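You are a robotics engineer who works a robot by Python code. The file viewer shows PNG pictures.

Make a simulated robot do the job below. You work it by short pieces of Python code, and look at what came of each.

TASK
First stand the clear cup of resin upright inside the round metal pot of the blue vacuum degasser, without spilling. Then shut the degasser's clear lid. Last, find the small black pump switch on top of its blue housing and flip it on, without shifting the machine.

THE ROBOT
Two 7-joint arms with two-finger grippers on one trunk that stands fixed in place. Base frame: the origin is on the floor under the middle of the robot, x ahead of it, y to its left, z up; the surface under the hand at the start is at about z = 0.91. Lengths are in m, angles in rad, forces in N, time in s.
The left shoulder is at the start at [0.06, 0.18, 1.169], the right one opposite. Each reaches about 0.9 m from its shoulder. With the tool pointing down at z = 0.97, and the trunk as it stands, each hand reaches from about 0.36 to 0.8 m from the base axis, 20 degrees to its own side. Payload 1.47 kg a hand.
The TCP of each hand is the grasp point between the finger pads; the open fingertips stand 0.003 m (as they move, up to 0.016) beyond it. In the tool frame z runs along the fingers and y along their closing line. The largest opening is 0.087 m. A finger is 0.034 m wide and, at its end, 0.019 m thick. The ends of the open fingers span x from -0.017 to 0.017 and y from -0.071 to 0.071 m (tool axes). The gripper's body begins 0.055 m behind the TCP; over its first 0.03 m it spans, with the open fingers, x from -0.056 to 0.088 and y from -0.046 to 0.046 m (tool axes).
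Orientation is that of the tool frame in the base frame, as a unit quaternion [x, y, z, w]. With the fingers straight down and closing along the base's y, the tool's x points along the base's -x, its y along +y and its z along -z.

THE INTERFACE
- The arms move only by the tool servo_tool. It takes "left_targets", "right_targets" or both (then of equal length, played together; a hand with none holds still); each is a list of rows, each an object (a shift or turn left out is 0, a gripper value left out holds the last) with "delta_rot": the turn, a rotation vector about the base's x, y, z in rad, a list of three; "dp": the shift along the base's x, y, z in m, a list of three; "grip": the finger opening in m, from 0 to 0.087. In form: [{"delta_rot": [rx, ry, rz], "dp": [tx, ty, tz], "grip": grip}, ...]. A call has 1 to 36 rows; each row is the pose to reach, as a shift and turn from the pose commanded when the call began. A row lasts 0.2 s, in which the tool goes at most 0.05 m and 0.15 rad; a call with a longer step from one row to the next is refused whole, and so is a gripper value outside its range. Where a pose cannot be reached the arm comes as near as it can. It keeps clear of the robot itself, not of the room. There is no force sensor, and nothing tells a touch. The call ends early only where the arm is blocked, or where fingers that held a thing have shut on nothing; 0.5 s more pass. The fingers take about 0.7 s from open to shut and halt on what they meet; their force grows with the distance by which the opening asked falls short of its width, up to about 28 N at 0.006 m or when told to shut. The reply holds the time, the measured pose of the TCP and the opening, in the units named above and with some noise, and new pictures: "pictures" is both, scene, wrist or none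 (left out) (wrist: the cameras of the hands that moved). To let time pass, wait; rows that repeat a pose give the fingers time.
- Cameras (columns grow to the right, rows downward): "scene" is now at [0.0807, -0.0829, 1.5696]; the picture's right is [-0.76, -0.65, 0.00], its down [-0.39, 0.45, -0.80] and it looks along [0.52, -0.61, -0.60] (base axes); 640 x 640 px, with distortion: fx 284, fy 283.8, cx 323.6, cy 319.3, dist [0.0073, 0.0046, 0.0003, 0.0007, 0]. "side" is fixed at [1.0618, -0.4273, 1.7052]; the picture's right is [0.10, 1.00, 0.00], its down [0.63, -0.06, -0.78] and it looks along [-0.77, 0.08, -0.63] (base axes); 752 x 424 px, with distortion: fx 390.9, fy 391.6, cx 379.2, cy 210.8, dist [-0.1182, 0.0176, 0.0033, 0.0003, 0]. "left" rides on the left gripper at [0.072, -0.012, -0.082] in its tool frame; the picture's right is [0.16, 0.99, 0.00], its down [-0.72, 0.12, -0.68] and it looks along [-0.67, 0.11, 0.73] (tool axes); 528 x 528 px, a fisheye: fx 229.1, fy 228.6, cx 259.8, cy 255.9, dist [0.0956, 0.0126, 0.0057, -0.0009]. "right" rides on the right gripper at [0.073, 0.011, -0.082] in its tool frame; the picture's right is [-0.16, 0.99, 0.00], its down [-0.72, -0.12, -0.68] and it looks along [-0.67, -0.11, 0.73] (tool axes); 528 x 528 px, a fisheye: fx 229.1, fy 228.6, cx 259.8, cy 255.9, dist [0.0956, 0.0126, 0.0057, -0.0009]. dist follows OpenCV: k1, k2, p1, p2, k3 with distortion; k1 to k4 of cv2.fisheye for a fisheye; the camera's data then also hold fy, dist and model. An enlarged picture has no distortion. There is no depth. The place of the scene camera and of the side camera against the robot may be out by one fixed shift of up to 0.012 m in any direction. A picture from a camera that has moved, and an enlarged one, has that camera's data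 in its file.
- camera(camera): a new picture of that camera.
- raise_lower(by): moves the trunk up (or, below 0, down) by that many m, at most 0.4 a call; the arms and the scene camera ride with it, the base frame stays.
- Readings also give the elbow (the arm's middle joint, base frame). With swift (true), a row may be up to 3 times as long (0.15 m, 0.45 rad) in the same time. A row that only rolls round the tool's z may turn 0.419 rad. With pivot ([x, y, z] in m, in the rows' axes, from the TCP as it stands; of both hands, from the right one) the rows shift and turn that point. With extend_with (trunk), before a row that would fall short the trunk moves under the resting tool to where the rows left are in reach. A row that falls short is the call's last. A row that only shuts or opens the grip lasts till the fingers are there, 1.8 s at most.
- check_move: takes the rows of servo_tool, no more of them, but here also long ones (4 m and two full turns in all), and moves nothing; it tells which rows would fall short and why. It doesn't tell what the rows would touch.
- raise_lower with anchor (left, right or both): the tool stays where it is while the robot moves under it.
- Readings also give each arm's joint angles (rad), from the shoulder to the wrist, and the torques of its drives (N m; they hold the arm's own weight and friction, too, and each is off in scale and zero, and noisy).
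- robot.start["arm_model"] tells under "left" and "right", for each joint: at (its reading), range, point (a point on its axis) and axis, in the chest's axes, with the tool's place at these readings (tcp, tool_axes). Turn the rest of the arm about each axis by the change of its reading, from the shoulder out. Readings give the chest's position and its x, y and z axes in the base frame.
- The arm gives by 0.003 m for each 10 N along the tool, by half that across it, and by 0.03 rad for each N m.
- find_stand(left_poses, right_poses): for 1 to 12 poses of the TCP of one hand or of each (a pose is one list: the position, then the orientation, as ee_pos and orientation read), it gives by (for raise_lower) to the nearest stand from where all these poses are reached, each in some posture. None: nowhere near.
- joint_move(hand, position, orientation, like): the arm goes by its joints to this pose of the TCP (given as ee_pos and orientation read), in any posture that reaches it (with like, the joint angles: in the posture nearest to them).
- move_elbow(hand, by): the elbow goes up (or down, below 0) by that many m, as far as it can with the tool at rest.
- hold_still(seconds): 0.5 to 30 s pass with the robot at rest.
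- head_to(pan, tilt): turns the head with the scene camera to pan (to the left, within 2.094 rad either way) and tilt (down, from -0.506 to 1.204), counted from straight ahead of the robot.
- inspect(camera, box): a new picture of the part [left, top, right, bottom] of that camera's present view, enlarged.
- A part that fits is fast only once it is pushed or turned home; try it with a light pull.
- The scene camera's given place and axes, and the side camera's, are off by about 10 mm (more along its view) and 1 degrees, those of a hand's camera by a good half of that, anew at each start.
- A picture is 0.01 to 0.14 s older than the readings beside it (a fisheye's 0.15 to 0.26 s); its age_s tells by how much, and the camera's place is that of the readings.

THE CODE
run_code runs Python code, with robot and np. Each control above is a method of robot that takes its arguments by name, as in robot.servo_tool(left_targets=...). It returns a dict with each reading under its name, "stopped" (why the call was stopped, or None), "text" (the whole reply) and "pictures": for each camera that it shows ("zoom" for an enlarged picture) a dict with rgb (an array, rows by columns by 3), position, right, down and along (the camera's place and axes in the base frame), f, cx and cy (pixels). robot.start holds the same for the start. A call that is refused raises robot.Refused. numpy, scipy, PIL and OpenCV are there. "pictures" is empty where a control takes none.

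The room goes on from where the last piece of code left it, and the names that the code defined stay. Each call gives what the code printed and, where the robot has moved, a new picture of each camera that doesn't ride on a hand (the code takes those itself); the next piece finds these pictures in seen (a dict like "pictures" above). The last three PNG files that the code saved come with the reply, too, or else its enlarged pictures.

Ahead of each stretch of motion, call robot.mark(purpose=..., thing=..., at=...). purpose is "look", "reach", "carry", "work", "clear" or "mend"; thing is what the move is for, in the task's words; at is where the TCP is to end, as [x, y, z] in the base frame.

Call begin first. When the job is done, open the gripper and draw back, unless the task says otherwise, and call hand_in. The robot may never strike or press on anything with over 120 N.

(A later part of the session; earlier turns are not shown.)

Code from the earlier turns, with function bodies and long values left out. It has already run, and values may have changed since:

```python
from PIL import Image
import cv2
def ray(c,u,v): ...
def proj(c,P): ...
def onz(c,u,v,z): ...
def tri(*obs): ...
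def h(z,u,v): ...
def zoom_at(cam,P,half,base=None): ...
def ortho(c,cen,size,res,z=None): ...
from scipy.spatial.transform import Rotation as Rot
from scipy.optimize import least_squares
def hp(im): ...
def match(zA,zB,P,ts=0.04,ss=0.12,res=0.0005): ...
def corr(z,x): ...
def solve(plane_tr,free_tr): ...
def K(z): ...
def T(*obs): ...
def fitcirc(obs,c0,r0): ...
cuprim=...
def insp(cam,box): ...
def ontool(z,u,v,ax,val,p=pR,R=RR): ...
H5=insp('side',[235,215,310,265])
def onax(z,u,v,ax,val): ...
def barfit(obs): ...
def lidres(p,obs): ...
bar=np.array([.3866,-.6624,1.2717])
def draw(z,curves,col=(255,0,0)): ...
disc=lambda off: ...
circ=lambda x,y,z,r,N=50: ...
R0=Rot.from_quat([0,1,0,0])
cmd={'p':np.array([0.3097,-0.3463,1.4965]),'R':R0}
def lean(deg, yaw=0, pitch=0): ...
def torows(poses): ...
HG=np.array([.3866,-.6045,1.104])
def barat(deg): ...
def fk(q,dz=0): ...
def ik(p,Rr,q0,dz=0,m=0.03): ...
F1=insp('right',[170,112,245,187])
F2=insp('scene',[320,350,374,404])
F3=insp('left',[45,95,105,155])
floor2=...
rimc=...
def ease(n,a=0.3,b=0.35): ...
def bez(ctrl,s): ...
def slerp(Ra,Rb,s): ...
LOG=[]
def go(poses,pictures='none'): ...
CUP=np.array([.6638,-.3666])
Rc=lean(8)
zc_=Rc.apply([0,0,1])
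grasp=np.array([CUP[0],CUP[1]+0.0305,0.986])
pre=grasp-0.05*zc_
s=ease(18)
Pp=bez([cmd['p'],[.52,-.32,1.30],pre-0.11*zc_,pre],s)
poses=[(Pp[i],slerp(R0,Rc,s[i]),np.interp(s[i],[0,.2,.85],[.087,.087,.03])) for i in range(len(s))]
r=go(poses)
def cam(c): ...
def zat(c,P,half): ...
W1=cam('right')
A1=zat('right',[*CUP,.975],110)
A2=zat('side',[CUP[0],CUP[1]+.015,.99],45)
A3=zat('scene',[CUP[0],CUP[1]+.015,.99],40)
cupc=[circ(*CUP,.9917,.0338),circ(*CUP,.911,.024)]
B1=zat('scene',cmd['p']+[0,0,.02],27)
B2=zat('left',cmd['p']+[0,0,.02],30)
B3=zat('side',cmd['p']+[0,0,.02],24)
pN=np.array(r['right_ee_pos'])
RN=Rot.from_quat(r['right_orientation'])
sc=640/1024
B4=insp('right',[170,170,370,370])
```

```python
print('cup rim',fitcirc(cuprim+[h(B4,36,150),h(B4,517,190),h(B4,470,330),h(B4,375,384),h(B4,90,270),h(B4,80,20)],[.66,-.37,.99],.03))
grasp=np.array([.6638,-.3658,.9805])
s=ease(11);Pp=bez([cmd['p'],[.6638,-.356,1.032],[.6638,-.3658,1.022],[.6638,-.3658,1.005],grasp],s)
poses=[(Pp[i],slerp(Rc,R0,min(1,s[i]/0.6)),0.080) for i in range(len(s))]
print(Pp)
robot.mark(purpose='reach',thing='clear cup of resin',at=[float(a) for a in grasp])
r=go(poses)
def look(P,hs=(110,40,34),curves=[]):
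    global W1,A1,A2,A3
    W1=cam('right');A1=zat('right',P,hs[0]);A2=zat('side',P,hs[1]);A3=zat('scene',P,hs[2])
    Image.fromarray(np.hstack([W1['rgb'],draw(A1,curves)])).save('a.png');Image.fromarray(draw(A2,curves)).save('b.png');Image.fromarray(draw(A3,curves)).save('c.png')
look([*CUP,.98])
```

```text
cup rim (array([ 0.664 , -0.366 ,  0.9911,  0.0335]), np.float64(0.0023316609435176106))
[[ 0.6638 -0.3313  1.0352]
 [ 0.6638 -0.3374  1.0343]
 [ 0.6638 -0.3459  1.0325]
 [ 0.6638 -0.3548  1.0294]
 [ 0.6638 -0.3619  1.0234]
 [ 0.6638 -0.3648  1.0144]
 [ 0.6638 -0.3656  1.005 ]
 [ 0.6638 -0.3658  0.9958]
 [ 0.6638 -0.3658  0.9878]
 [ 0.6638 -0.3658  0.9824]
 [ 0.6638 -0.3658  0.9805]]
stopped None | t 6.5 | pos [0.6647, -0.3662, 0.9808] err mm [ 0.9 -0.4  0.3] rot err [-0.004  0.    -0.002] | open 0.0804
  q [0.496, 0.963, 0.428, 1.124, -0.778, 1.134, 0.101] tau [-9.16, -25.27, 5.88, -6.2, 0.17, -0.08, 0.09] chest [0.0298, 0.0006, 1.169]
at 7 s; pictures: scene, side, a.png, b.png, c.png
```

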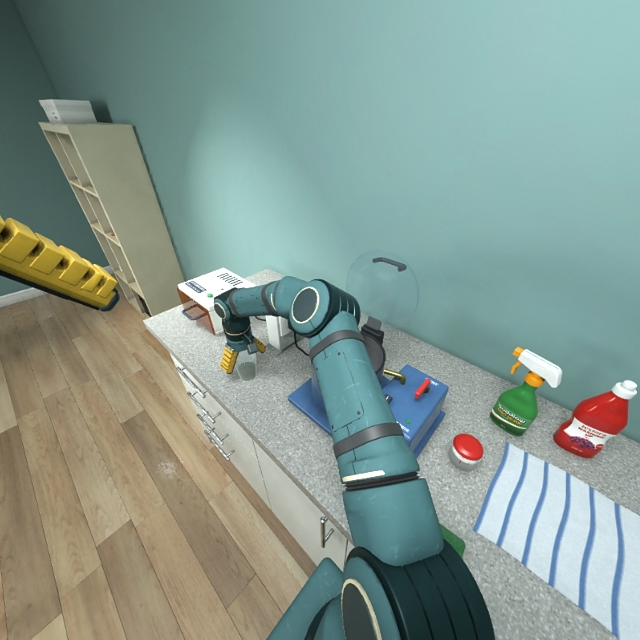

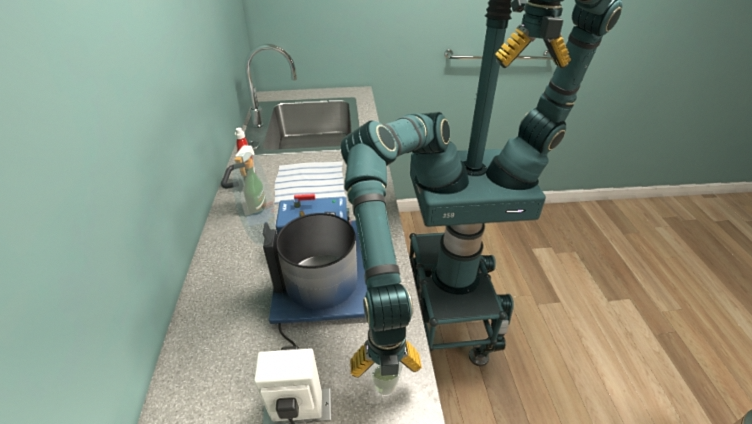

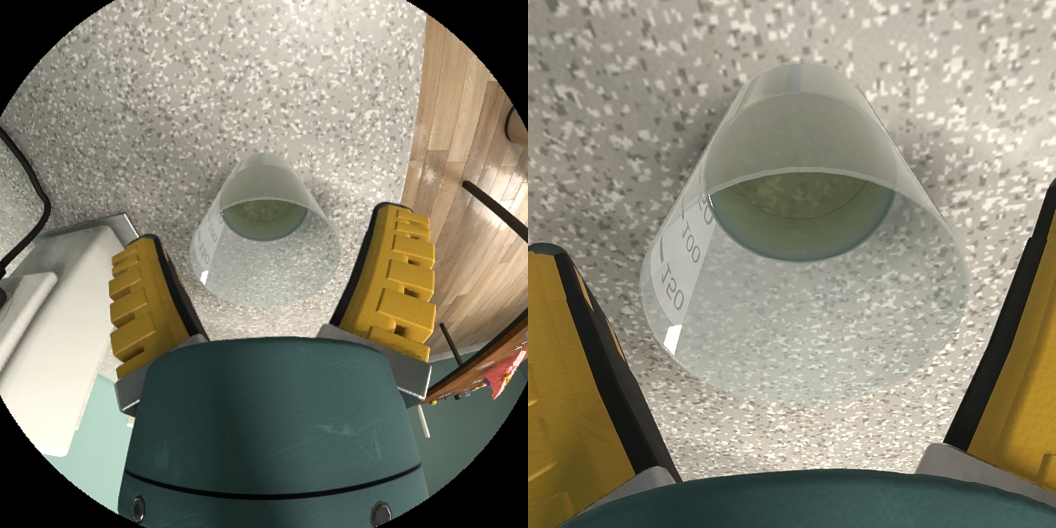

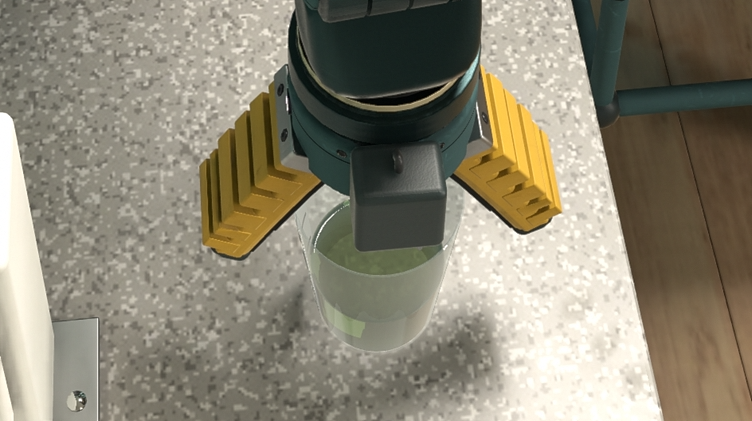

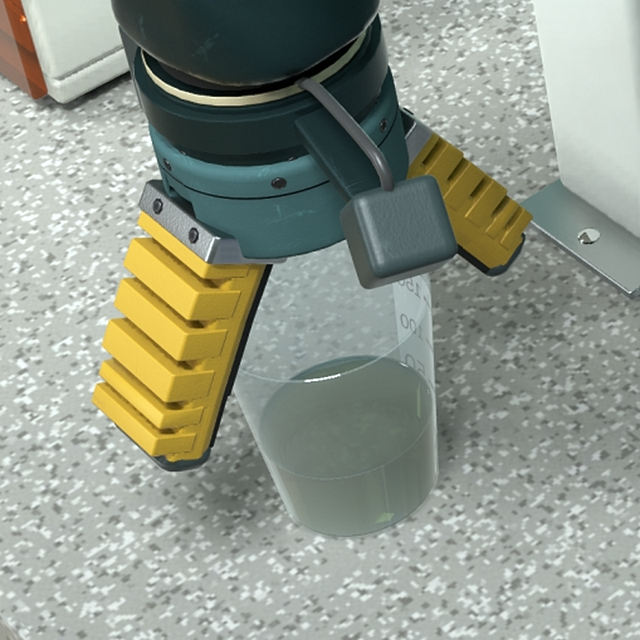

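```python
r=go([(grasp,R0,0.058)])
look([*CUP,.98])
```

```text
stopped None | t 7.9 | pos [0.6642, -0.3669, 0.9801] err mm [ 0.4 -1.1 -0.4] rot err [-0.004  0.    -0.002] | open 0.0641
  q [0.496, 0.965, 0.426, 1.124, -0.778, 1.133, 0.101] tau [-9.0, -25.71, 6.13, -6.4, 0.21, -0.01, 0.07] chest [0.0299, 0.0007, 1.169]
at 8 s; pictures: scene, side, a.png, b.png, c.png
```

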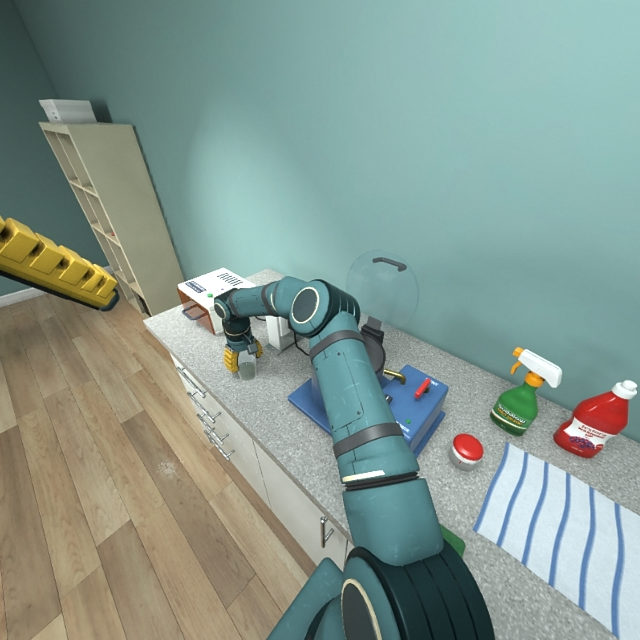

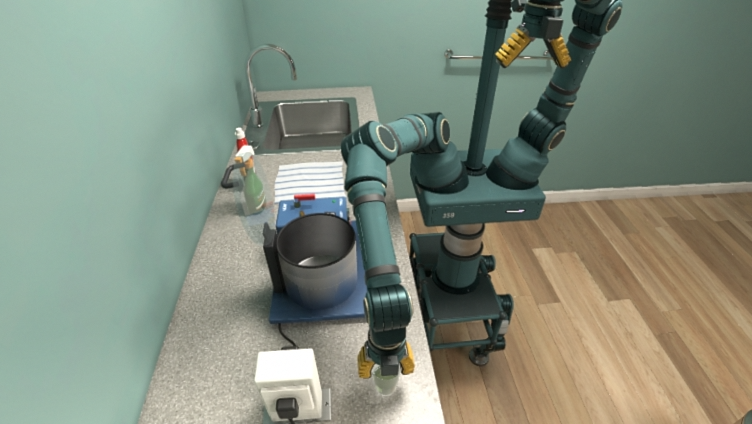

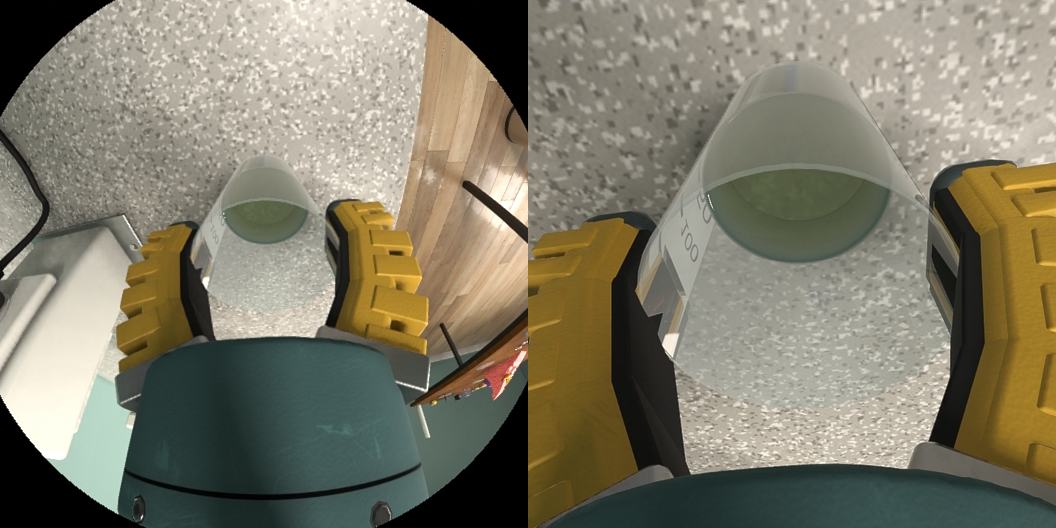

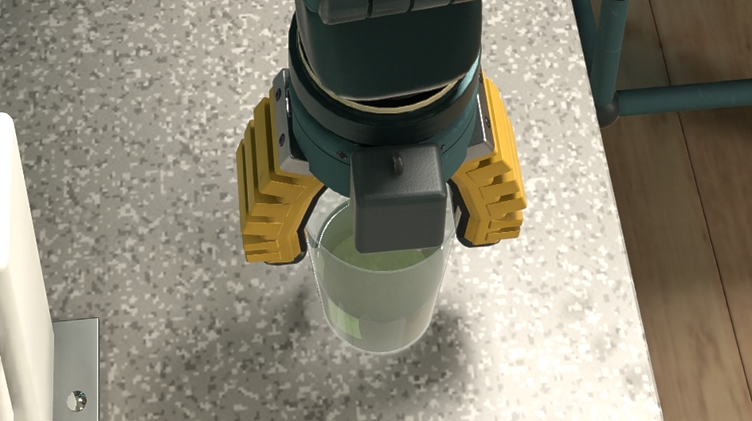

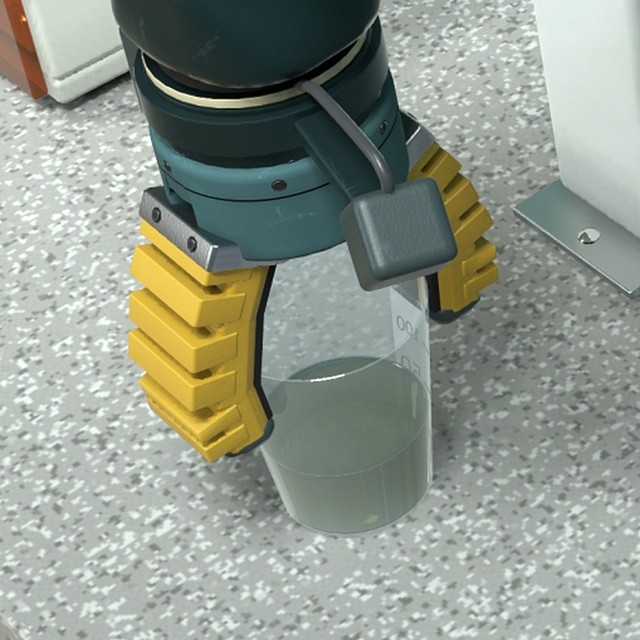

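```python
Wg=W1;Ag=A1;rg=r
POT=np.array([.3868,-.4978])
over=np.array([POT[0]+.014,POT[1]+.001,1.185])
s=ease(21);Pp=bez([grasp,grasp+[0,0,.10],[.64,-.375,1.205],[.50,-.455,1.225],over+[0,0,.035],over],s)
print(Pp[::2]);poses=[(p,R0) for p in Pp]
print(robot.check_move(right_targets=torows(poses))['text'])
robot.mark(purpose='carry',thing='clear cup of resin',at=[float(over[0]),float(over[1]),1.011])
r=go(poses)
potc=[circ(*POT,1.0892,.0896),circ(*POT,.942,.088)]
look([*POT,1.10],(170,70,70),potc)
```

```text
[[ 0.6638 -0.3658  0.9843]
 [ 0.6633 -0.366   1.0128]
 [ 0.6602 -0.3673  1.0626]
 [ 0.65   -0.372   1.1208]
 [ 0.6255 -0.3845  1.1737]
 [ 0.5817 -0.4083  1.2061]
 [ 0.53   -0.4361  1.2181]
 [ 0.4768 -0.4626  1.221 ]
 [ 0.4297 -0.4842  1.2161]
 [ 0.4033 -0.4958  1.1972]
 [ 0.4008 -0.4968  1.185 ]]
every row is in reach
stopped None | t 12.4 | pos [0.401, -0.497, 1.187] err mm [ 0.2 -0.2  2. ] rot err [ 0.004  0.004 -0.002] | open 0.0641
  q [0.995, 0.115, 0.449, 1.735, -0.382, 1.145, -0.419] tau [-3.9, -16.95, 3.84, -8.02, 0.16, -0.05, 0.09] chest [0.0298, 0.0006, 1.1686]
at 12 s; pictures: scene, side, a.png, b.png, c.png
```

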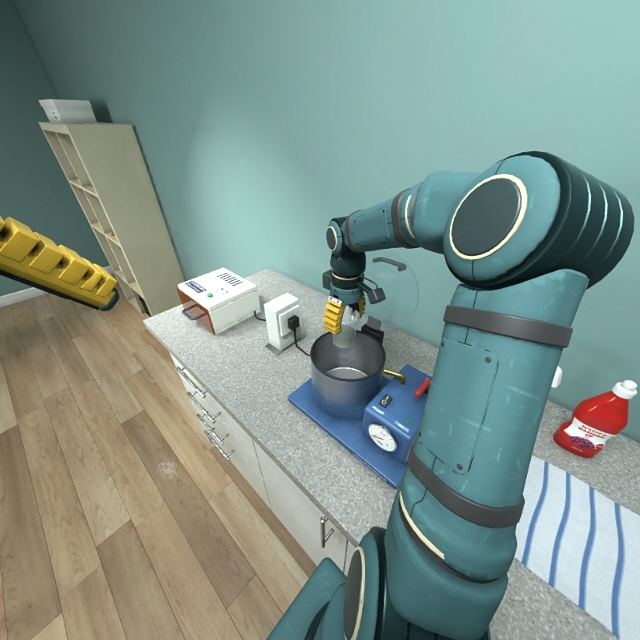

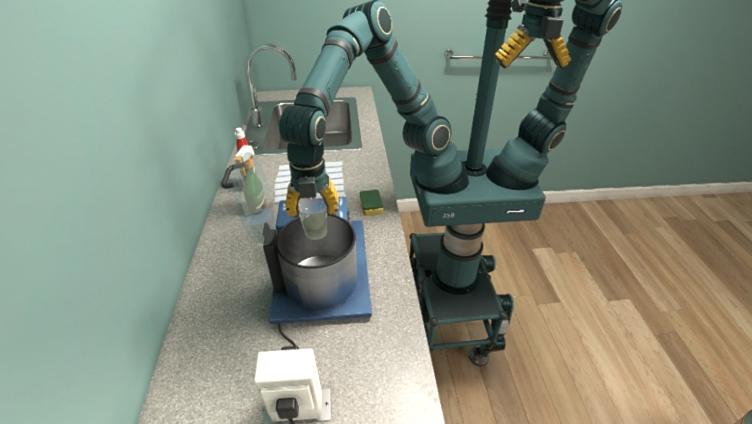

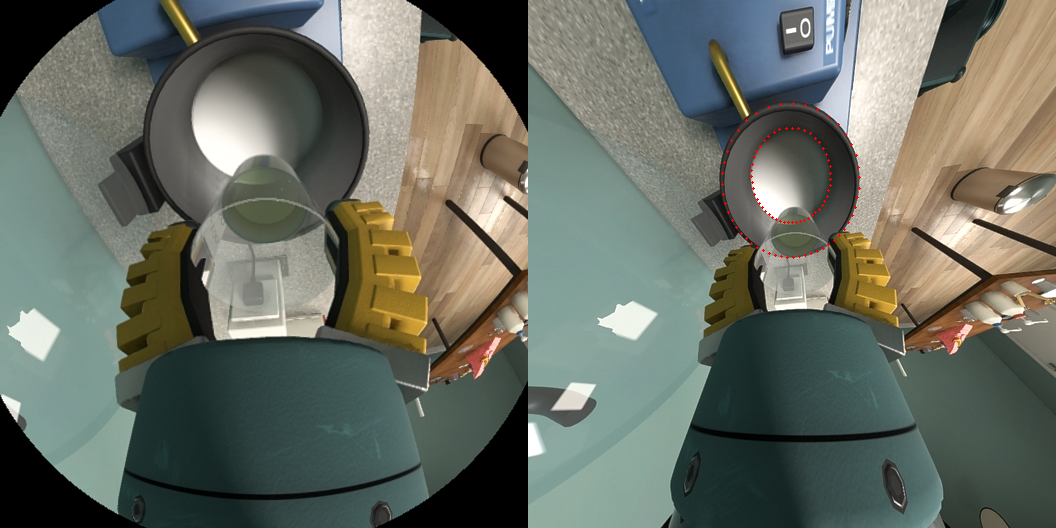

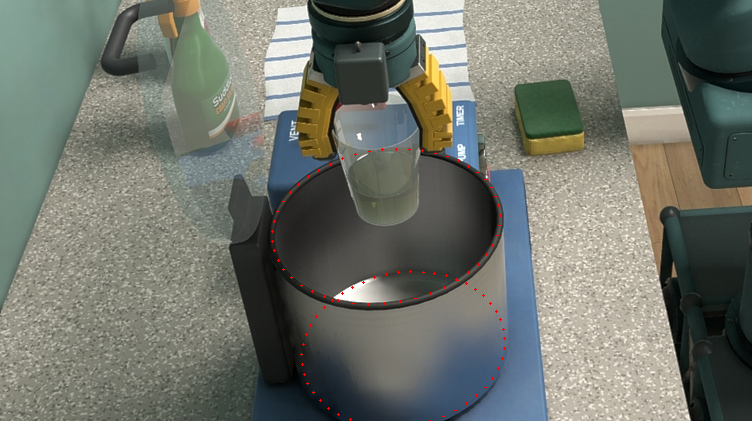

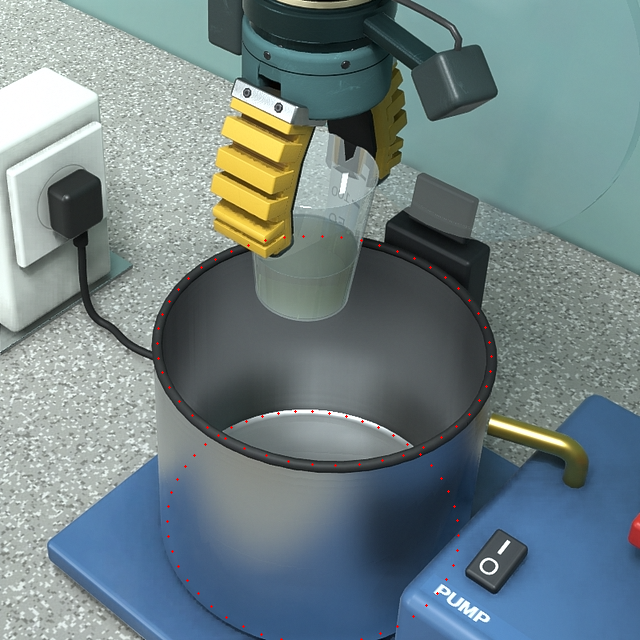

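```python
Wo=W1
C1=insp('right',[165,30,355,220]);SW1=zat('right',[.2525,-.467,1.048],22)
Image.fromarray(draw(W1,potc)).resize((1056,1056),Image.LANCZOS).save('a.png')
Image.fromarray(C1['rgb']).resize((1056,1056),Image.LANCZOS).save('b.png')
Image.fromarray(SW1['rgb']).save('c.png')
```

```text
Traceback (most recent call last):
  File "code23", line 3, in <module>
    C1=insp('right',[165,30,355,220]);SW1=zat('right',[.2525,-.467,1.048],22)
                                          ~~~^^^^^^^^^^^^^^^^^^^^^^^^^^^^^^^^
  File "code17", line 35, in zat
    z=zoom_at(c,np.array(P,float),half,K(cam(c)));z['cam']=c;return z
  File "code5", line 7, in zoom_at
    return robot.inspect(camera=cam,box=box)['pictures']['zoom']
           ~~~~~~~~~~~~~^^^^^^^^^^^^^^^^^^^^
Refused: -5 is not a number from 0 to 528
at 12 s; pictures: 137_zoom.png
```

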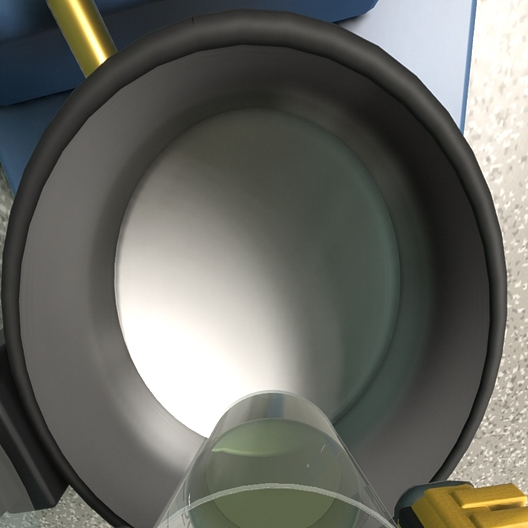

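```python
f3=[(C1,115,275),(C1,255,108),(C1,400,285),(C1,160,403),(C1,205,436),(C1,160,155),(C1,360,170),(C1,350,412)]
g3=[(C1,12,290),(C1,243,27),(C1,497,300),(C1,60,460),(C1,455,455),(C1,90,88),(C1,420,100)]
print('floor',fitcirc(floor2+f3,[.38,-.5,.93],.08));print('gasket',fitcirc(rimc+g3,[.38,-.5,1.08],.09))
def fitfixz(obs,z):
    s=least_squares(lambda p:[np.linalg.norm(onz(K(c),u,v,z)[:2]-p[:2])-p[2] for c,u,v in obs],[.38,-.5,.09]);return s.x,np.abs(s.fun).max()
print(fitfixz(f3,.942),fitfixz(g3,1.089))
pN=np.array(r['right_ee_pos'])
print('cup bottom in hand',fitcirc([(A3,303,320),(A3,262,298),(A3,345,300),(A2,388,225),(A2,361,212),(A2,415,213),(C1,272,390),(C1,228,410),(C1,320,410)],[.40,-.497,1.117],.024)[0]-np.r_[pN,0])
```

```text
floor (array([ 0.3877, -0.4992,  0.9425,  0.0878]), np.float64(0.0021173760706385825))
gasket (array([ 0.3865, -0.4985,  1.0879,  0.0892]), np.float64(0.0018657936082658866))
(array([ 0.388 , -0.4994,  0.0878]), np.float64(0.001650427222747719)) (array([ 0.3864, -0.4993,  0.0882]), np.float64(0.0007487981782694358))
cup bottom in hand [-0.0012  0.0029 -0.0705  0.0221]
at 12 s; pictures: none, as the robot has not moved
```

```python
place=np.array([.4012,-.4988,1.0105])
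s=ease(14,.25,.6);p0=cmd['p'].copy()
poses=[(p0+(place-p0)*np.array([min(1,2*k),min(1,2*k),k]),R0) for k in s]
robot.mark(purpose='carry',thing='clear cup of resin',at=[float(a) for a in place])
r=go(poses)
W1=cam('right');A1=insp('right',[150,120,380,350]);A2=zat('side',[*POT,1.08],50);A3=zat('scene',[*POT,1.08],50)
Image.fromarray(np.hstack([W1['rgb'],A1['rgb']])).save('a.png');Image.fromarray(A2['rgb']).save('b.png');Image.fromarray(A3['rgb']).save('c.png')
```

```text
stopped None | t 15.7 | pos [0.4, -0.4998, 1.0112] err mm [-1.2 -1.   0.7] rot err [ 0.004  0.004 -0.002] | open 0.0634
  q [0.998, 0.384, 0.365, 1.899, -0.616, 0.754, -0.241] tau [-4.72, -19.2, 4.39, -6.16, 0.19, -0.05, 0.1] chest [0.0299, 0.0006, 1.1685]
at 16 s; pictures: scene, side, a.png, b.png, c.png
```

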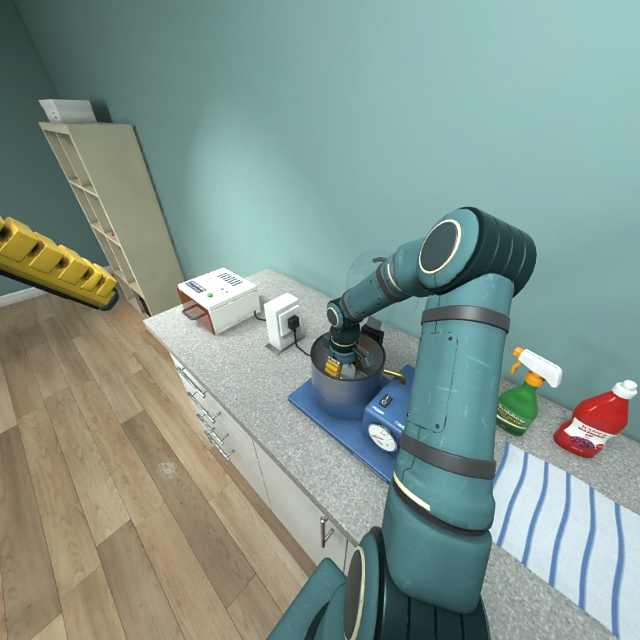

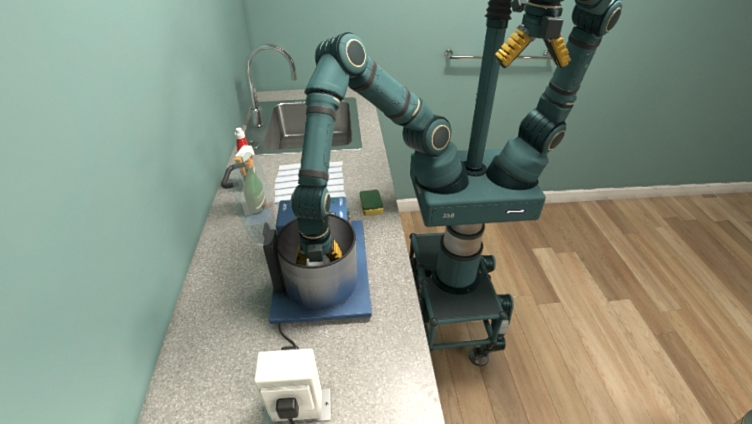

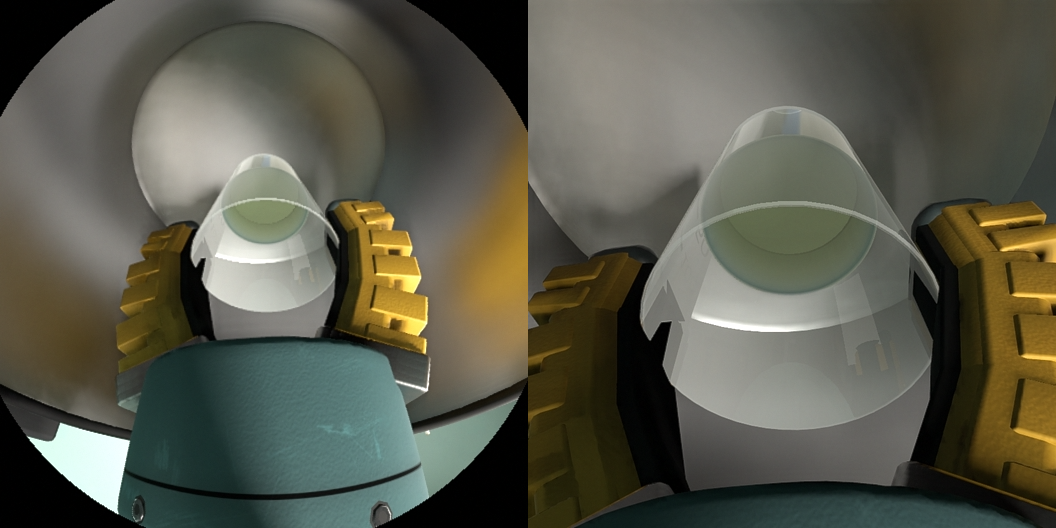

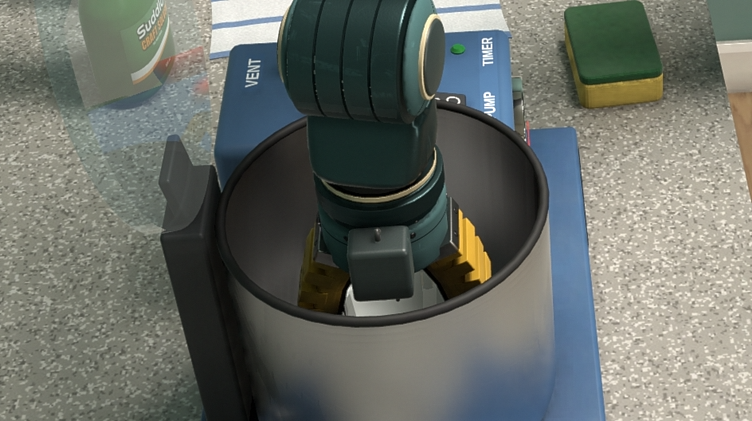

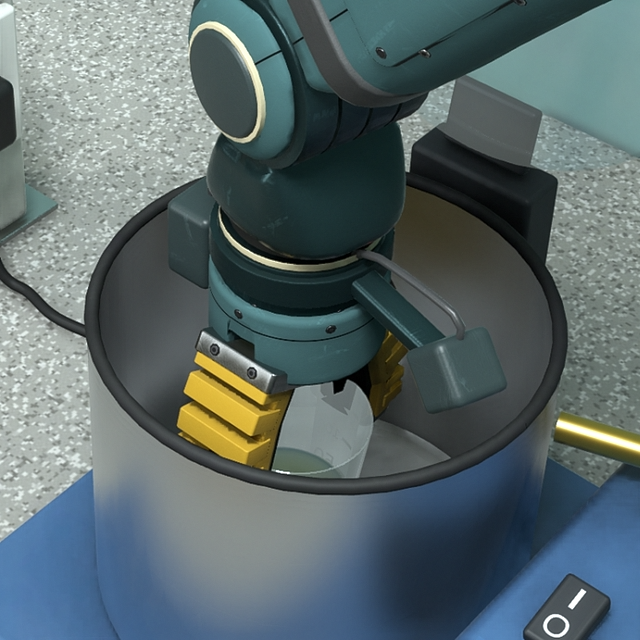

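```python
f4=[(W1,132,147),(W1,258,22),(W1,385,140),(W1,160,218),(W1,165,58),(W1,350,57),(A1,260,332),(A1,165,314),(A1,370,316),(A1,58,259),(A1,497,199)]
print('floor',fitcirc(floor2+f3+f4,[.38,-.5,.93],.08),fitcirc(f3+f4,[.38,-.5,.93],.08))
for z_ in (.938,.940,.942,.944): print(z_,fitfixz(f4,z_))
print('cup bottom z',r['right_ee_pos'][2]-(0.9803-0.911))
Image.fromarray(np.hstack([cv2.resize(w['rgb'][140:320,180:360],None,fx=3,fy=3,interpolation=cv2.INTER_CUBIC) for w in (Wg,Wo,W1)])).save('a.png')
```

```text
floor (array([ 0.3882, -0.4978,  0.9462,  0.0868]), np.float64(0.007398990859459831)) (array([ 0.3877, -0.4977,  0.9504,  0.0853]), np.float64(0.00525145689823267))
0.938 (array([ 0.3937, -0.4975,  0.0924]), np.float64(0.004675727411704522))
0.94 (array([ 0.3928, -0.4973,  0.0912]), np.float64(0.004615127081376874))
0.942 (array([ 0.392 , -0.4972,  0.09  ]), np.float64(0.004554526749066964))
0.944 (array([ 0.3912, -0.4971,  0.0888]), np.float64(0.004493926417899474))
cup bottom z 0.9419000000000002
at 16 s; pictures: a.png
```

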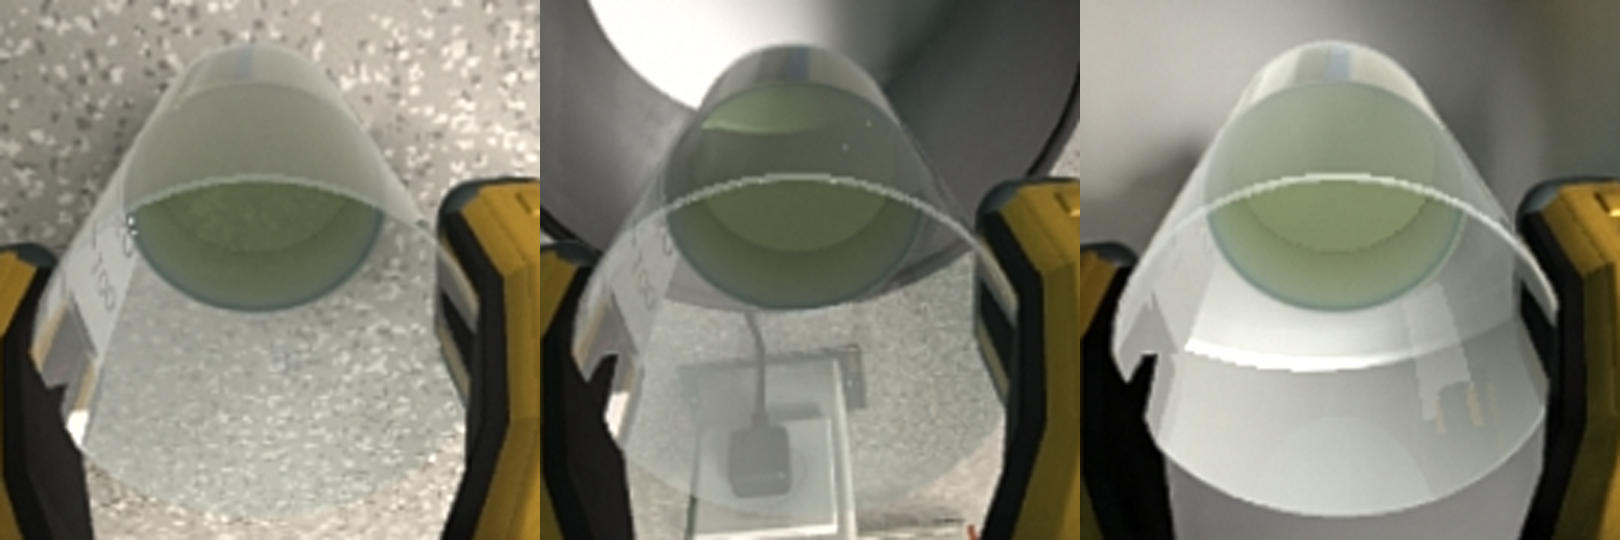

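```python
Wp=W1
robot.mark(purpose='clear',thing='clear cup of resin',at=[float(place[0]),float(place[1]),1.15])
r=go([(place,R0,0.076)])
W1=cam('right')
Image.fromarray(np.hstack([Wp['rgb'],W1['rgb']])).save('a.png')
for t0,pt in ((-30,-30),(-30,-35),(-28,-30),(-26,-28),(-32,-35)):
    Rg=lean(t0,0,pt);zt=Rg.apply([0,0,1])
    seq=[(place+[0,0,.14],R0),([.385,-.52,1.33],lean(-3,0,pt*.6)),([.365,-.63,1.36],lean(t0*.6,0,pt)),(bar-0.07*zt,Rg),(bar+.005*zt,Rg)]
    seq+=[(barat(a),lean(np.interp(a,[0,100],[20,t0]),0,np.interp(a,[0,100],[-12,pt]))) for a in (80,60,40,20,0)]
    seq+=[([.38,-.415,1.18],lean(20,0,-12)),([.2525,-.49,1.13],lean(12)),([.2525,-.49,1.06],lean(12)),([.27,-.42,1.28],lean(0))]
    print(t0,pt,robot.check_move(right_targets=torows(seq))['text'])
```

```text
stopped None | t 16.6 | pos [0.4, -0.4998, 1.011] err mm [-1.2 -1.   0.5] rot err [ 0.004  0.004 -0.002] | open 0.0767
  q [0.998, 0.386, 0.365, 1.899, -0.616, 0.754, -0.241] tau [-4.36, -19.49, 4.26, -5.9, 0.23, 0.0, 0.07] chest [0.0298, 0.0007, 1.1685]
-30 -30 every row is in reach
-30 -35 every row is in reach
-28 -30 every row is in reach
-26 -28 every row is in reach
-32 -35 every row is in reach
at 17 s; pictures: scene, side, a.png
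```

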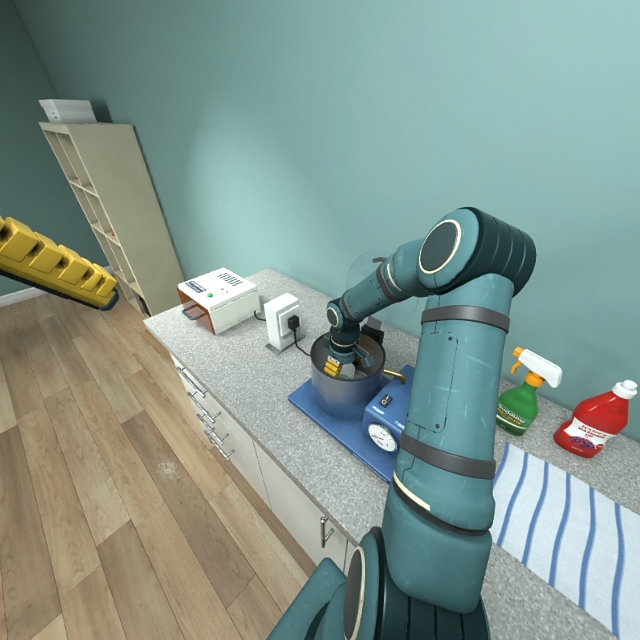

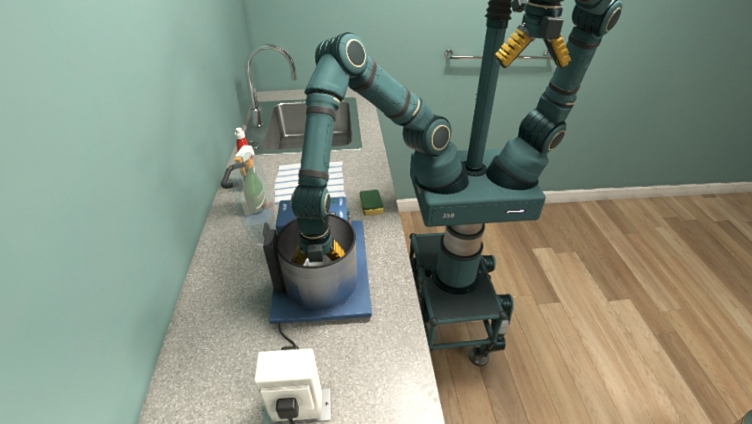

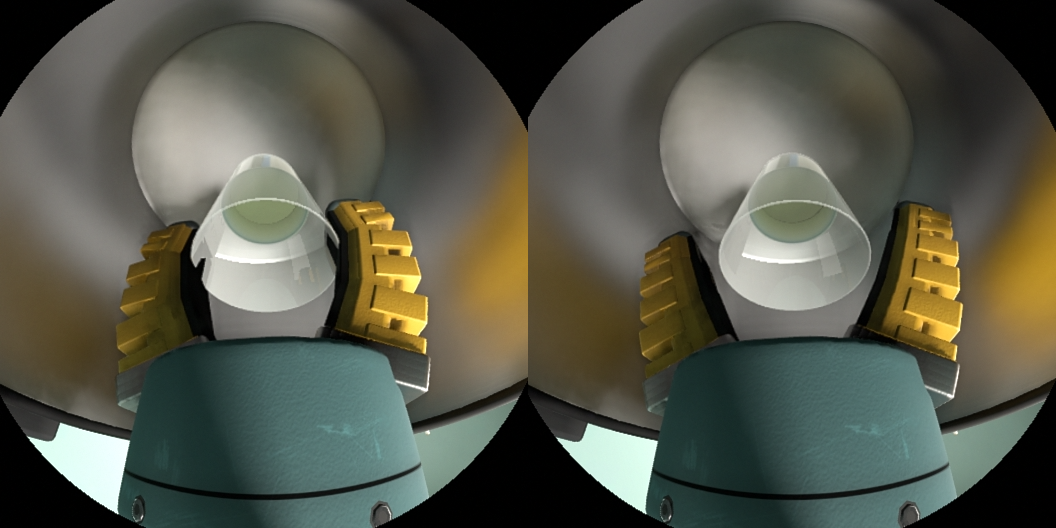

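```python
def handpts(op):
    sh=np.interp(op,[0,.018,.032,.076],[-.018,-.008,0,.029])
    prof=[(.018+sh,.014),(.032+sh,.015),(.039+sh,.010),(.043+sh*.55,-.012),(.045+sh*.4,-.023),(.044+sh*.15,-.042),(.040,-.06),(.017+sh,.004)]
    P=[(x,sg*y,z) for y,z in prof for sg in(-1,1) for x in(-.017,0,.017)]
    P+=[(x,.011+y,z) for x,z in[(.088,-.082),(.102,-.10),(.088,-.117),(.07,-.085),(.058,-.105)] for y in(-.016,.016)]
    P+=[(-.056,y,z) for y in(-.019,.019) for z in(-.067,-.105)]
    P+=[(rr*np.cos(t),rr*np.sin(t),z) for rr,z in[(.034,-.055),(.036,-.1),(.042,-.15),(.055,-.19),(.045,-.23)] for t in np.arange(12)*np.pi/6]
    return np.array(P)
def liddist(P,deg=100):
    Q=Rot.from_euler('x',-deg,degrees=True).apply(P-HG)+HG-np.array([*POT,1.096])
    a=np.hypot(Q[:,0],Q[:,1])-.1;b=np.abs(Q[:,2])-.006
    return (np.hypot(np.maximum(a,0),np.maximum(b,0))+np.minimum(np.maximum(a,b),0)).min()
Rg=lean(-30,0,-30);zt=Rg.apply([0,0,1]);yt=Rg.apply([0,1,0])
pre=bar-0.04*zt-0.0025*yt
s=ease(22,.25,.35)
Pp=bez([place,place+[0,0,.12],[.401,-.499,1.27],[.385,-.545,1.365],[.358,-.67,1.372],pre-0.035*zt,pre],s)
ss=lambda x:(lambda t:t*t*(3-2*t))(np.clip(x,0,1))
poses=[(Pp[i],lean(-30*ss((k-.42)/.56),0,-30*ss((k-.22)/.6)),float(np.interp(k,[.18,.55],[.076,.02]))) for i,k in enumerate(s)]
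pp,Rp=cmd['p'],cmd['R']
for p,Rr,g in poses:
    print(p,round(g,3),'lid',round(liddist(p+Rr.apply(handpts(g+.015))),3),'step',round(np.linalg.norm(p-pp),3),round((Rr*Rp.inv()).magnitude(),3));pp,Rp=p,Rr
print(robot.check_move(right_targets=torows(poses))['text'])
```

```text
[ 0.4012 -0.4988  1.015 ] 0.076 lid 0.053 step 0.004 0.0
[ 0.4012 -0.4988  1.028 ] 0.076 lid 0.056 step 0.013 0.0
[ 0.4012 -0.4988  1.0486] 0.076 lid 0.05 step 0.021 0.0
[ 0.4012 -0.4989  1.0749] 0.076 lid 0.039 step 0.026 0.0
[ 0.4011 -0.499   1.1049] 0.076 lid 0.031 step 0.03 0.0
[ 0.401  -0.4994  1.1362] 0.068 lid 0.026 step 0.031 0.001
[ 0.4007 -0.5001  1.1676] 0.059 lid 0.032 step 0.031 0.02
[ 0.4002 -0.5015  1.1989] 0.05 lid 0.042 step 0.031 0.042
[ 0.3993 -0.504   1.2302] 0.042 lid 0.05 step 0.031 0.059
[ 0.3978 -0.5083  1.2612] 0.033 lid 0.057 step 0.031 0.071
[ 0.3953 -0.5158  1.2916] 0.024 lid 0.061 step 0.031 0.084
[ 0.3913 -0.5283  1.32  ] 0.02 lid 0.055 step 0.031 0.095
[ 0.3857 -0.5482  1.3434] 0.02 lid 0.042 step 0.031 0.1
[ 0.3791 -0.5749  1.3582] 0.02 lid 0.028 step 0.031 0.098
[ 0.3722 -0.6047  1.3649] 0.02 lid 0.026 step 0.031 0.089
[ 0.3654 -0.6342  1.3646] 0.02 lid 0.033 step 0.03 0.073
[ 0.3591 -0.6607  1.3576] 0.02 lid 0.042 step 0.028 0.055
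[ 0.3547 -0.6803  1.3433] 0.02 lid 0.036 step 0.025 0.035
[ 0.3558 -0.6881  1.3248] 0.02 lid 0.024 step 0.02 0.017
[ 0.3608 -0.6864  1.3106] 0.02 lid 0.011 step 0.015 0.005
[ 0.365  -0.6832  1.3029] 0.02 lid 0.006 step 0.009 0.0
[ 0.3666 -0.6819  1.3005] 0.02 lid 0.003 step 0.003 0.0
every row is in reach
at 17 s; pictures: scene, side
```

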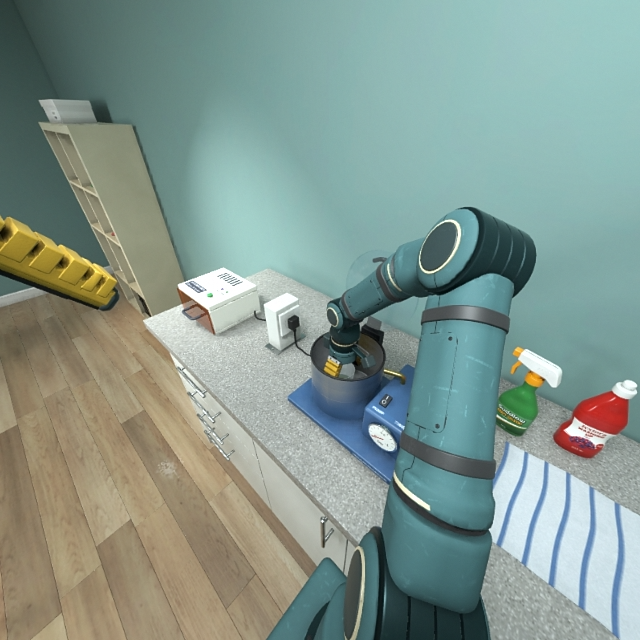

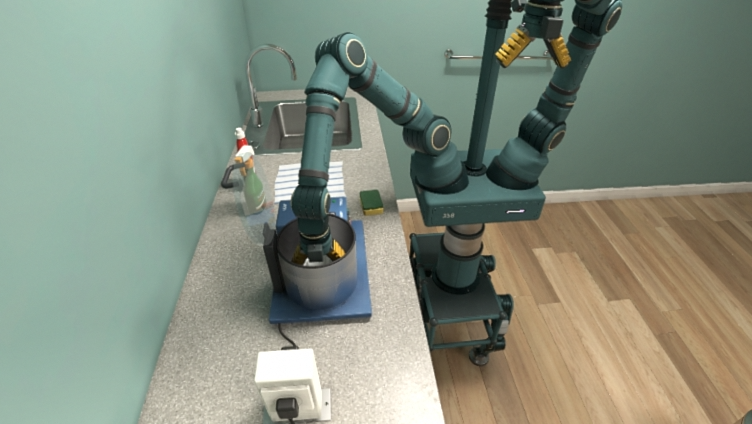

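```python
robot.mark(purpose='reach',thing="degasser's clear lid (its handle)",at=[float(a) for a in bar+.006*zt])
r=go(poses)
barc=[np.stack([np.linspace(.36,.413,8),np.full(8,bar[1]),np.full(8,bar[2])],1)]
def axis(r): 
    p=np.array(r['right_ee_pos']);R=Rot.from_quat(r['right_orientation']);return p+np.outer(np.linspace(0,.05,11),R.apply([0,0,1]))
look(bar-.01*zt,(80,32,36),barc+[axis(r)])
```

```text
stopped None | t 21.4 | pos [0.3666, -0.68, 1.3024] err mm [0.  1.9 1.9] rot err [-0.0022  0.0025  0.0001] | open 0.0212
  q [1.272, 0.483, 0.291, 0.737, 0.401, 1.772, -0.862] tau [-2.77, -24.1, 2.79, -8.11, 0.92, 0.07, 0.1] chest [0.0297, 0.001, 1.1684]
at 21 s; pictures: scene, side, a.png, b.png, c.png
```

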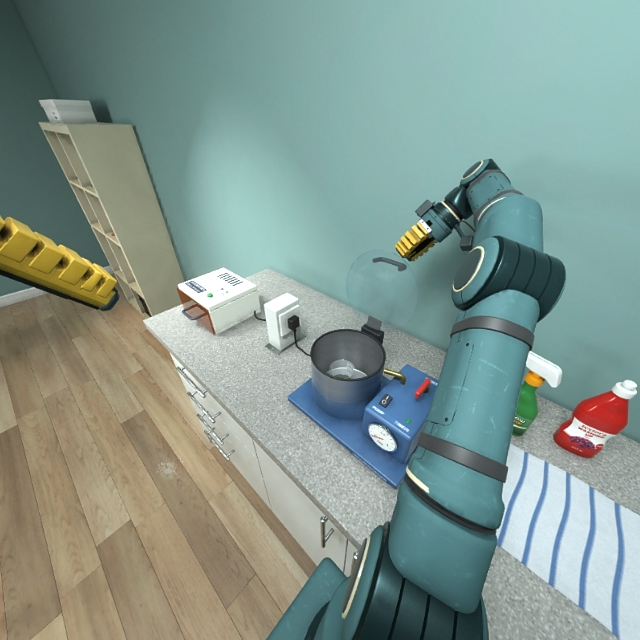

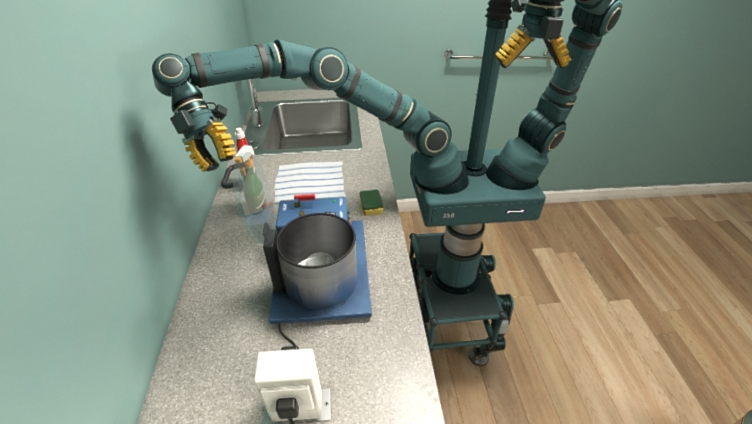

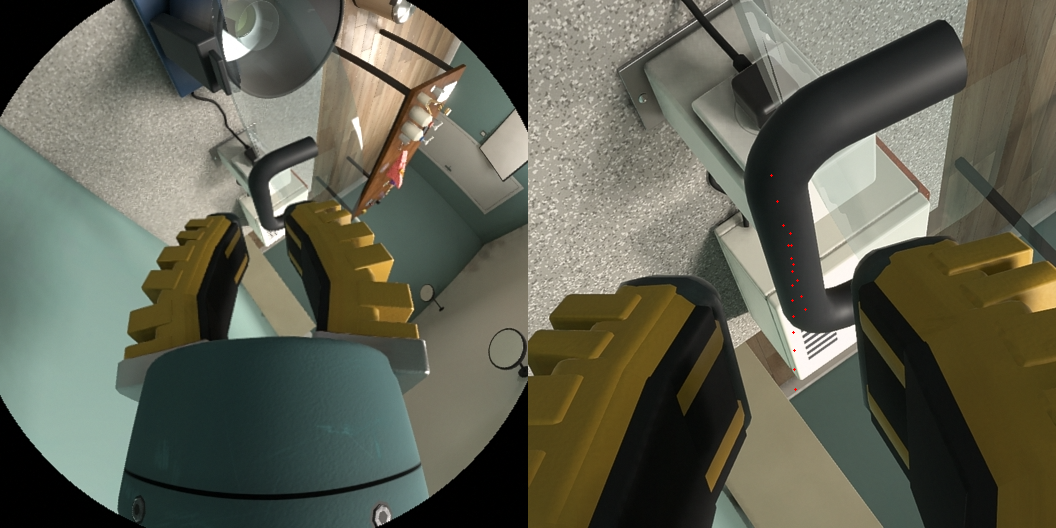

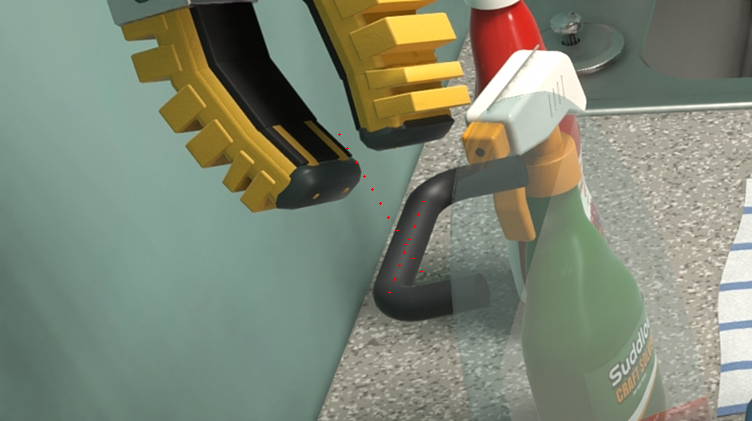

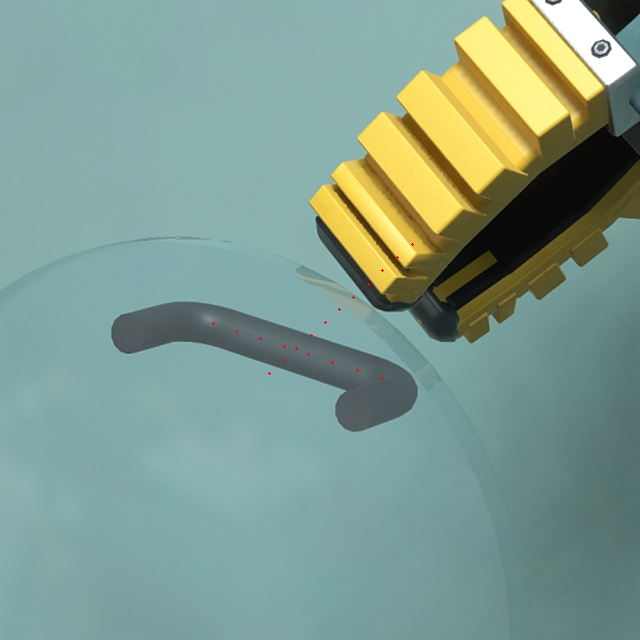

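```python
hold=bar+0.006*zt-0.003*yt
s=ease(7,.35,.5);p0=cmd['p'].copy()
r=go([(p0+(hold-p0)*k,Rg) for k in s])
print('bar in tool',Rot.from_quat(r['right_orientation']).inv().apply(bar-np.array(r['right_ee_pos'])))
look(bar-.005*zt,(90,32,36),barc+[axis(r)[:1]])
```

```text
stopped None | t 22.9 | pos [0.3867, -0.6629, 1.2703] err mm [-2.9 -0.5  4.6] rot err [-0.0011 -0.0029  0.0032] | open 0.022
  q [1.257, 0.438, 0.293, 0.925, 0.403, 1.628, -0.899] tau [-5.25, -17.73, 3.4, -5.53, 0.39, -0.38, 0.18] chest [0.0284, -0.0, 1.1693]
bar in tool [-0.0004  0.0011 -0.0009]
at 23 s; pictures: scene, side, a.png, b.png, c.png
```

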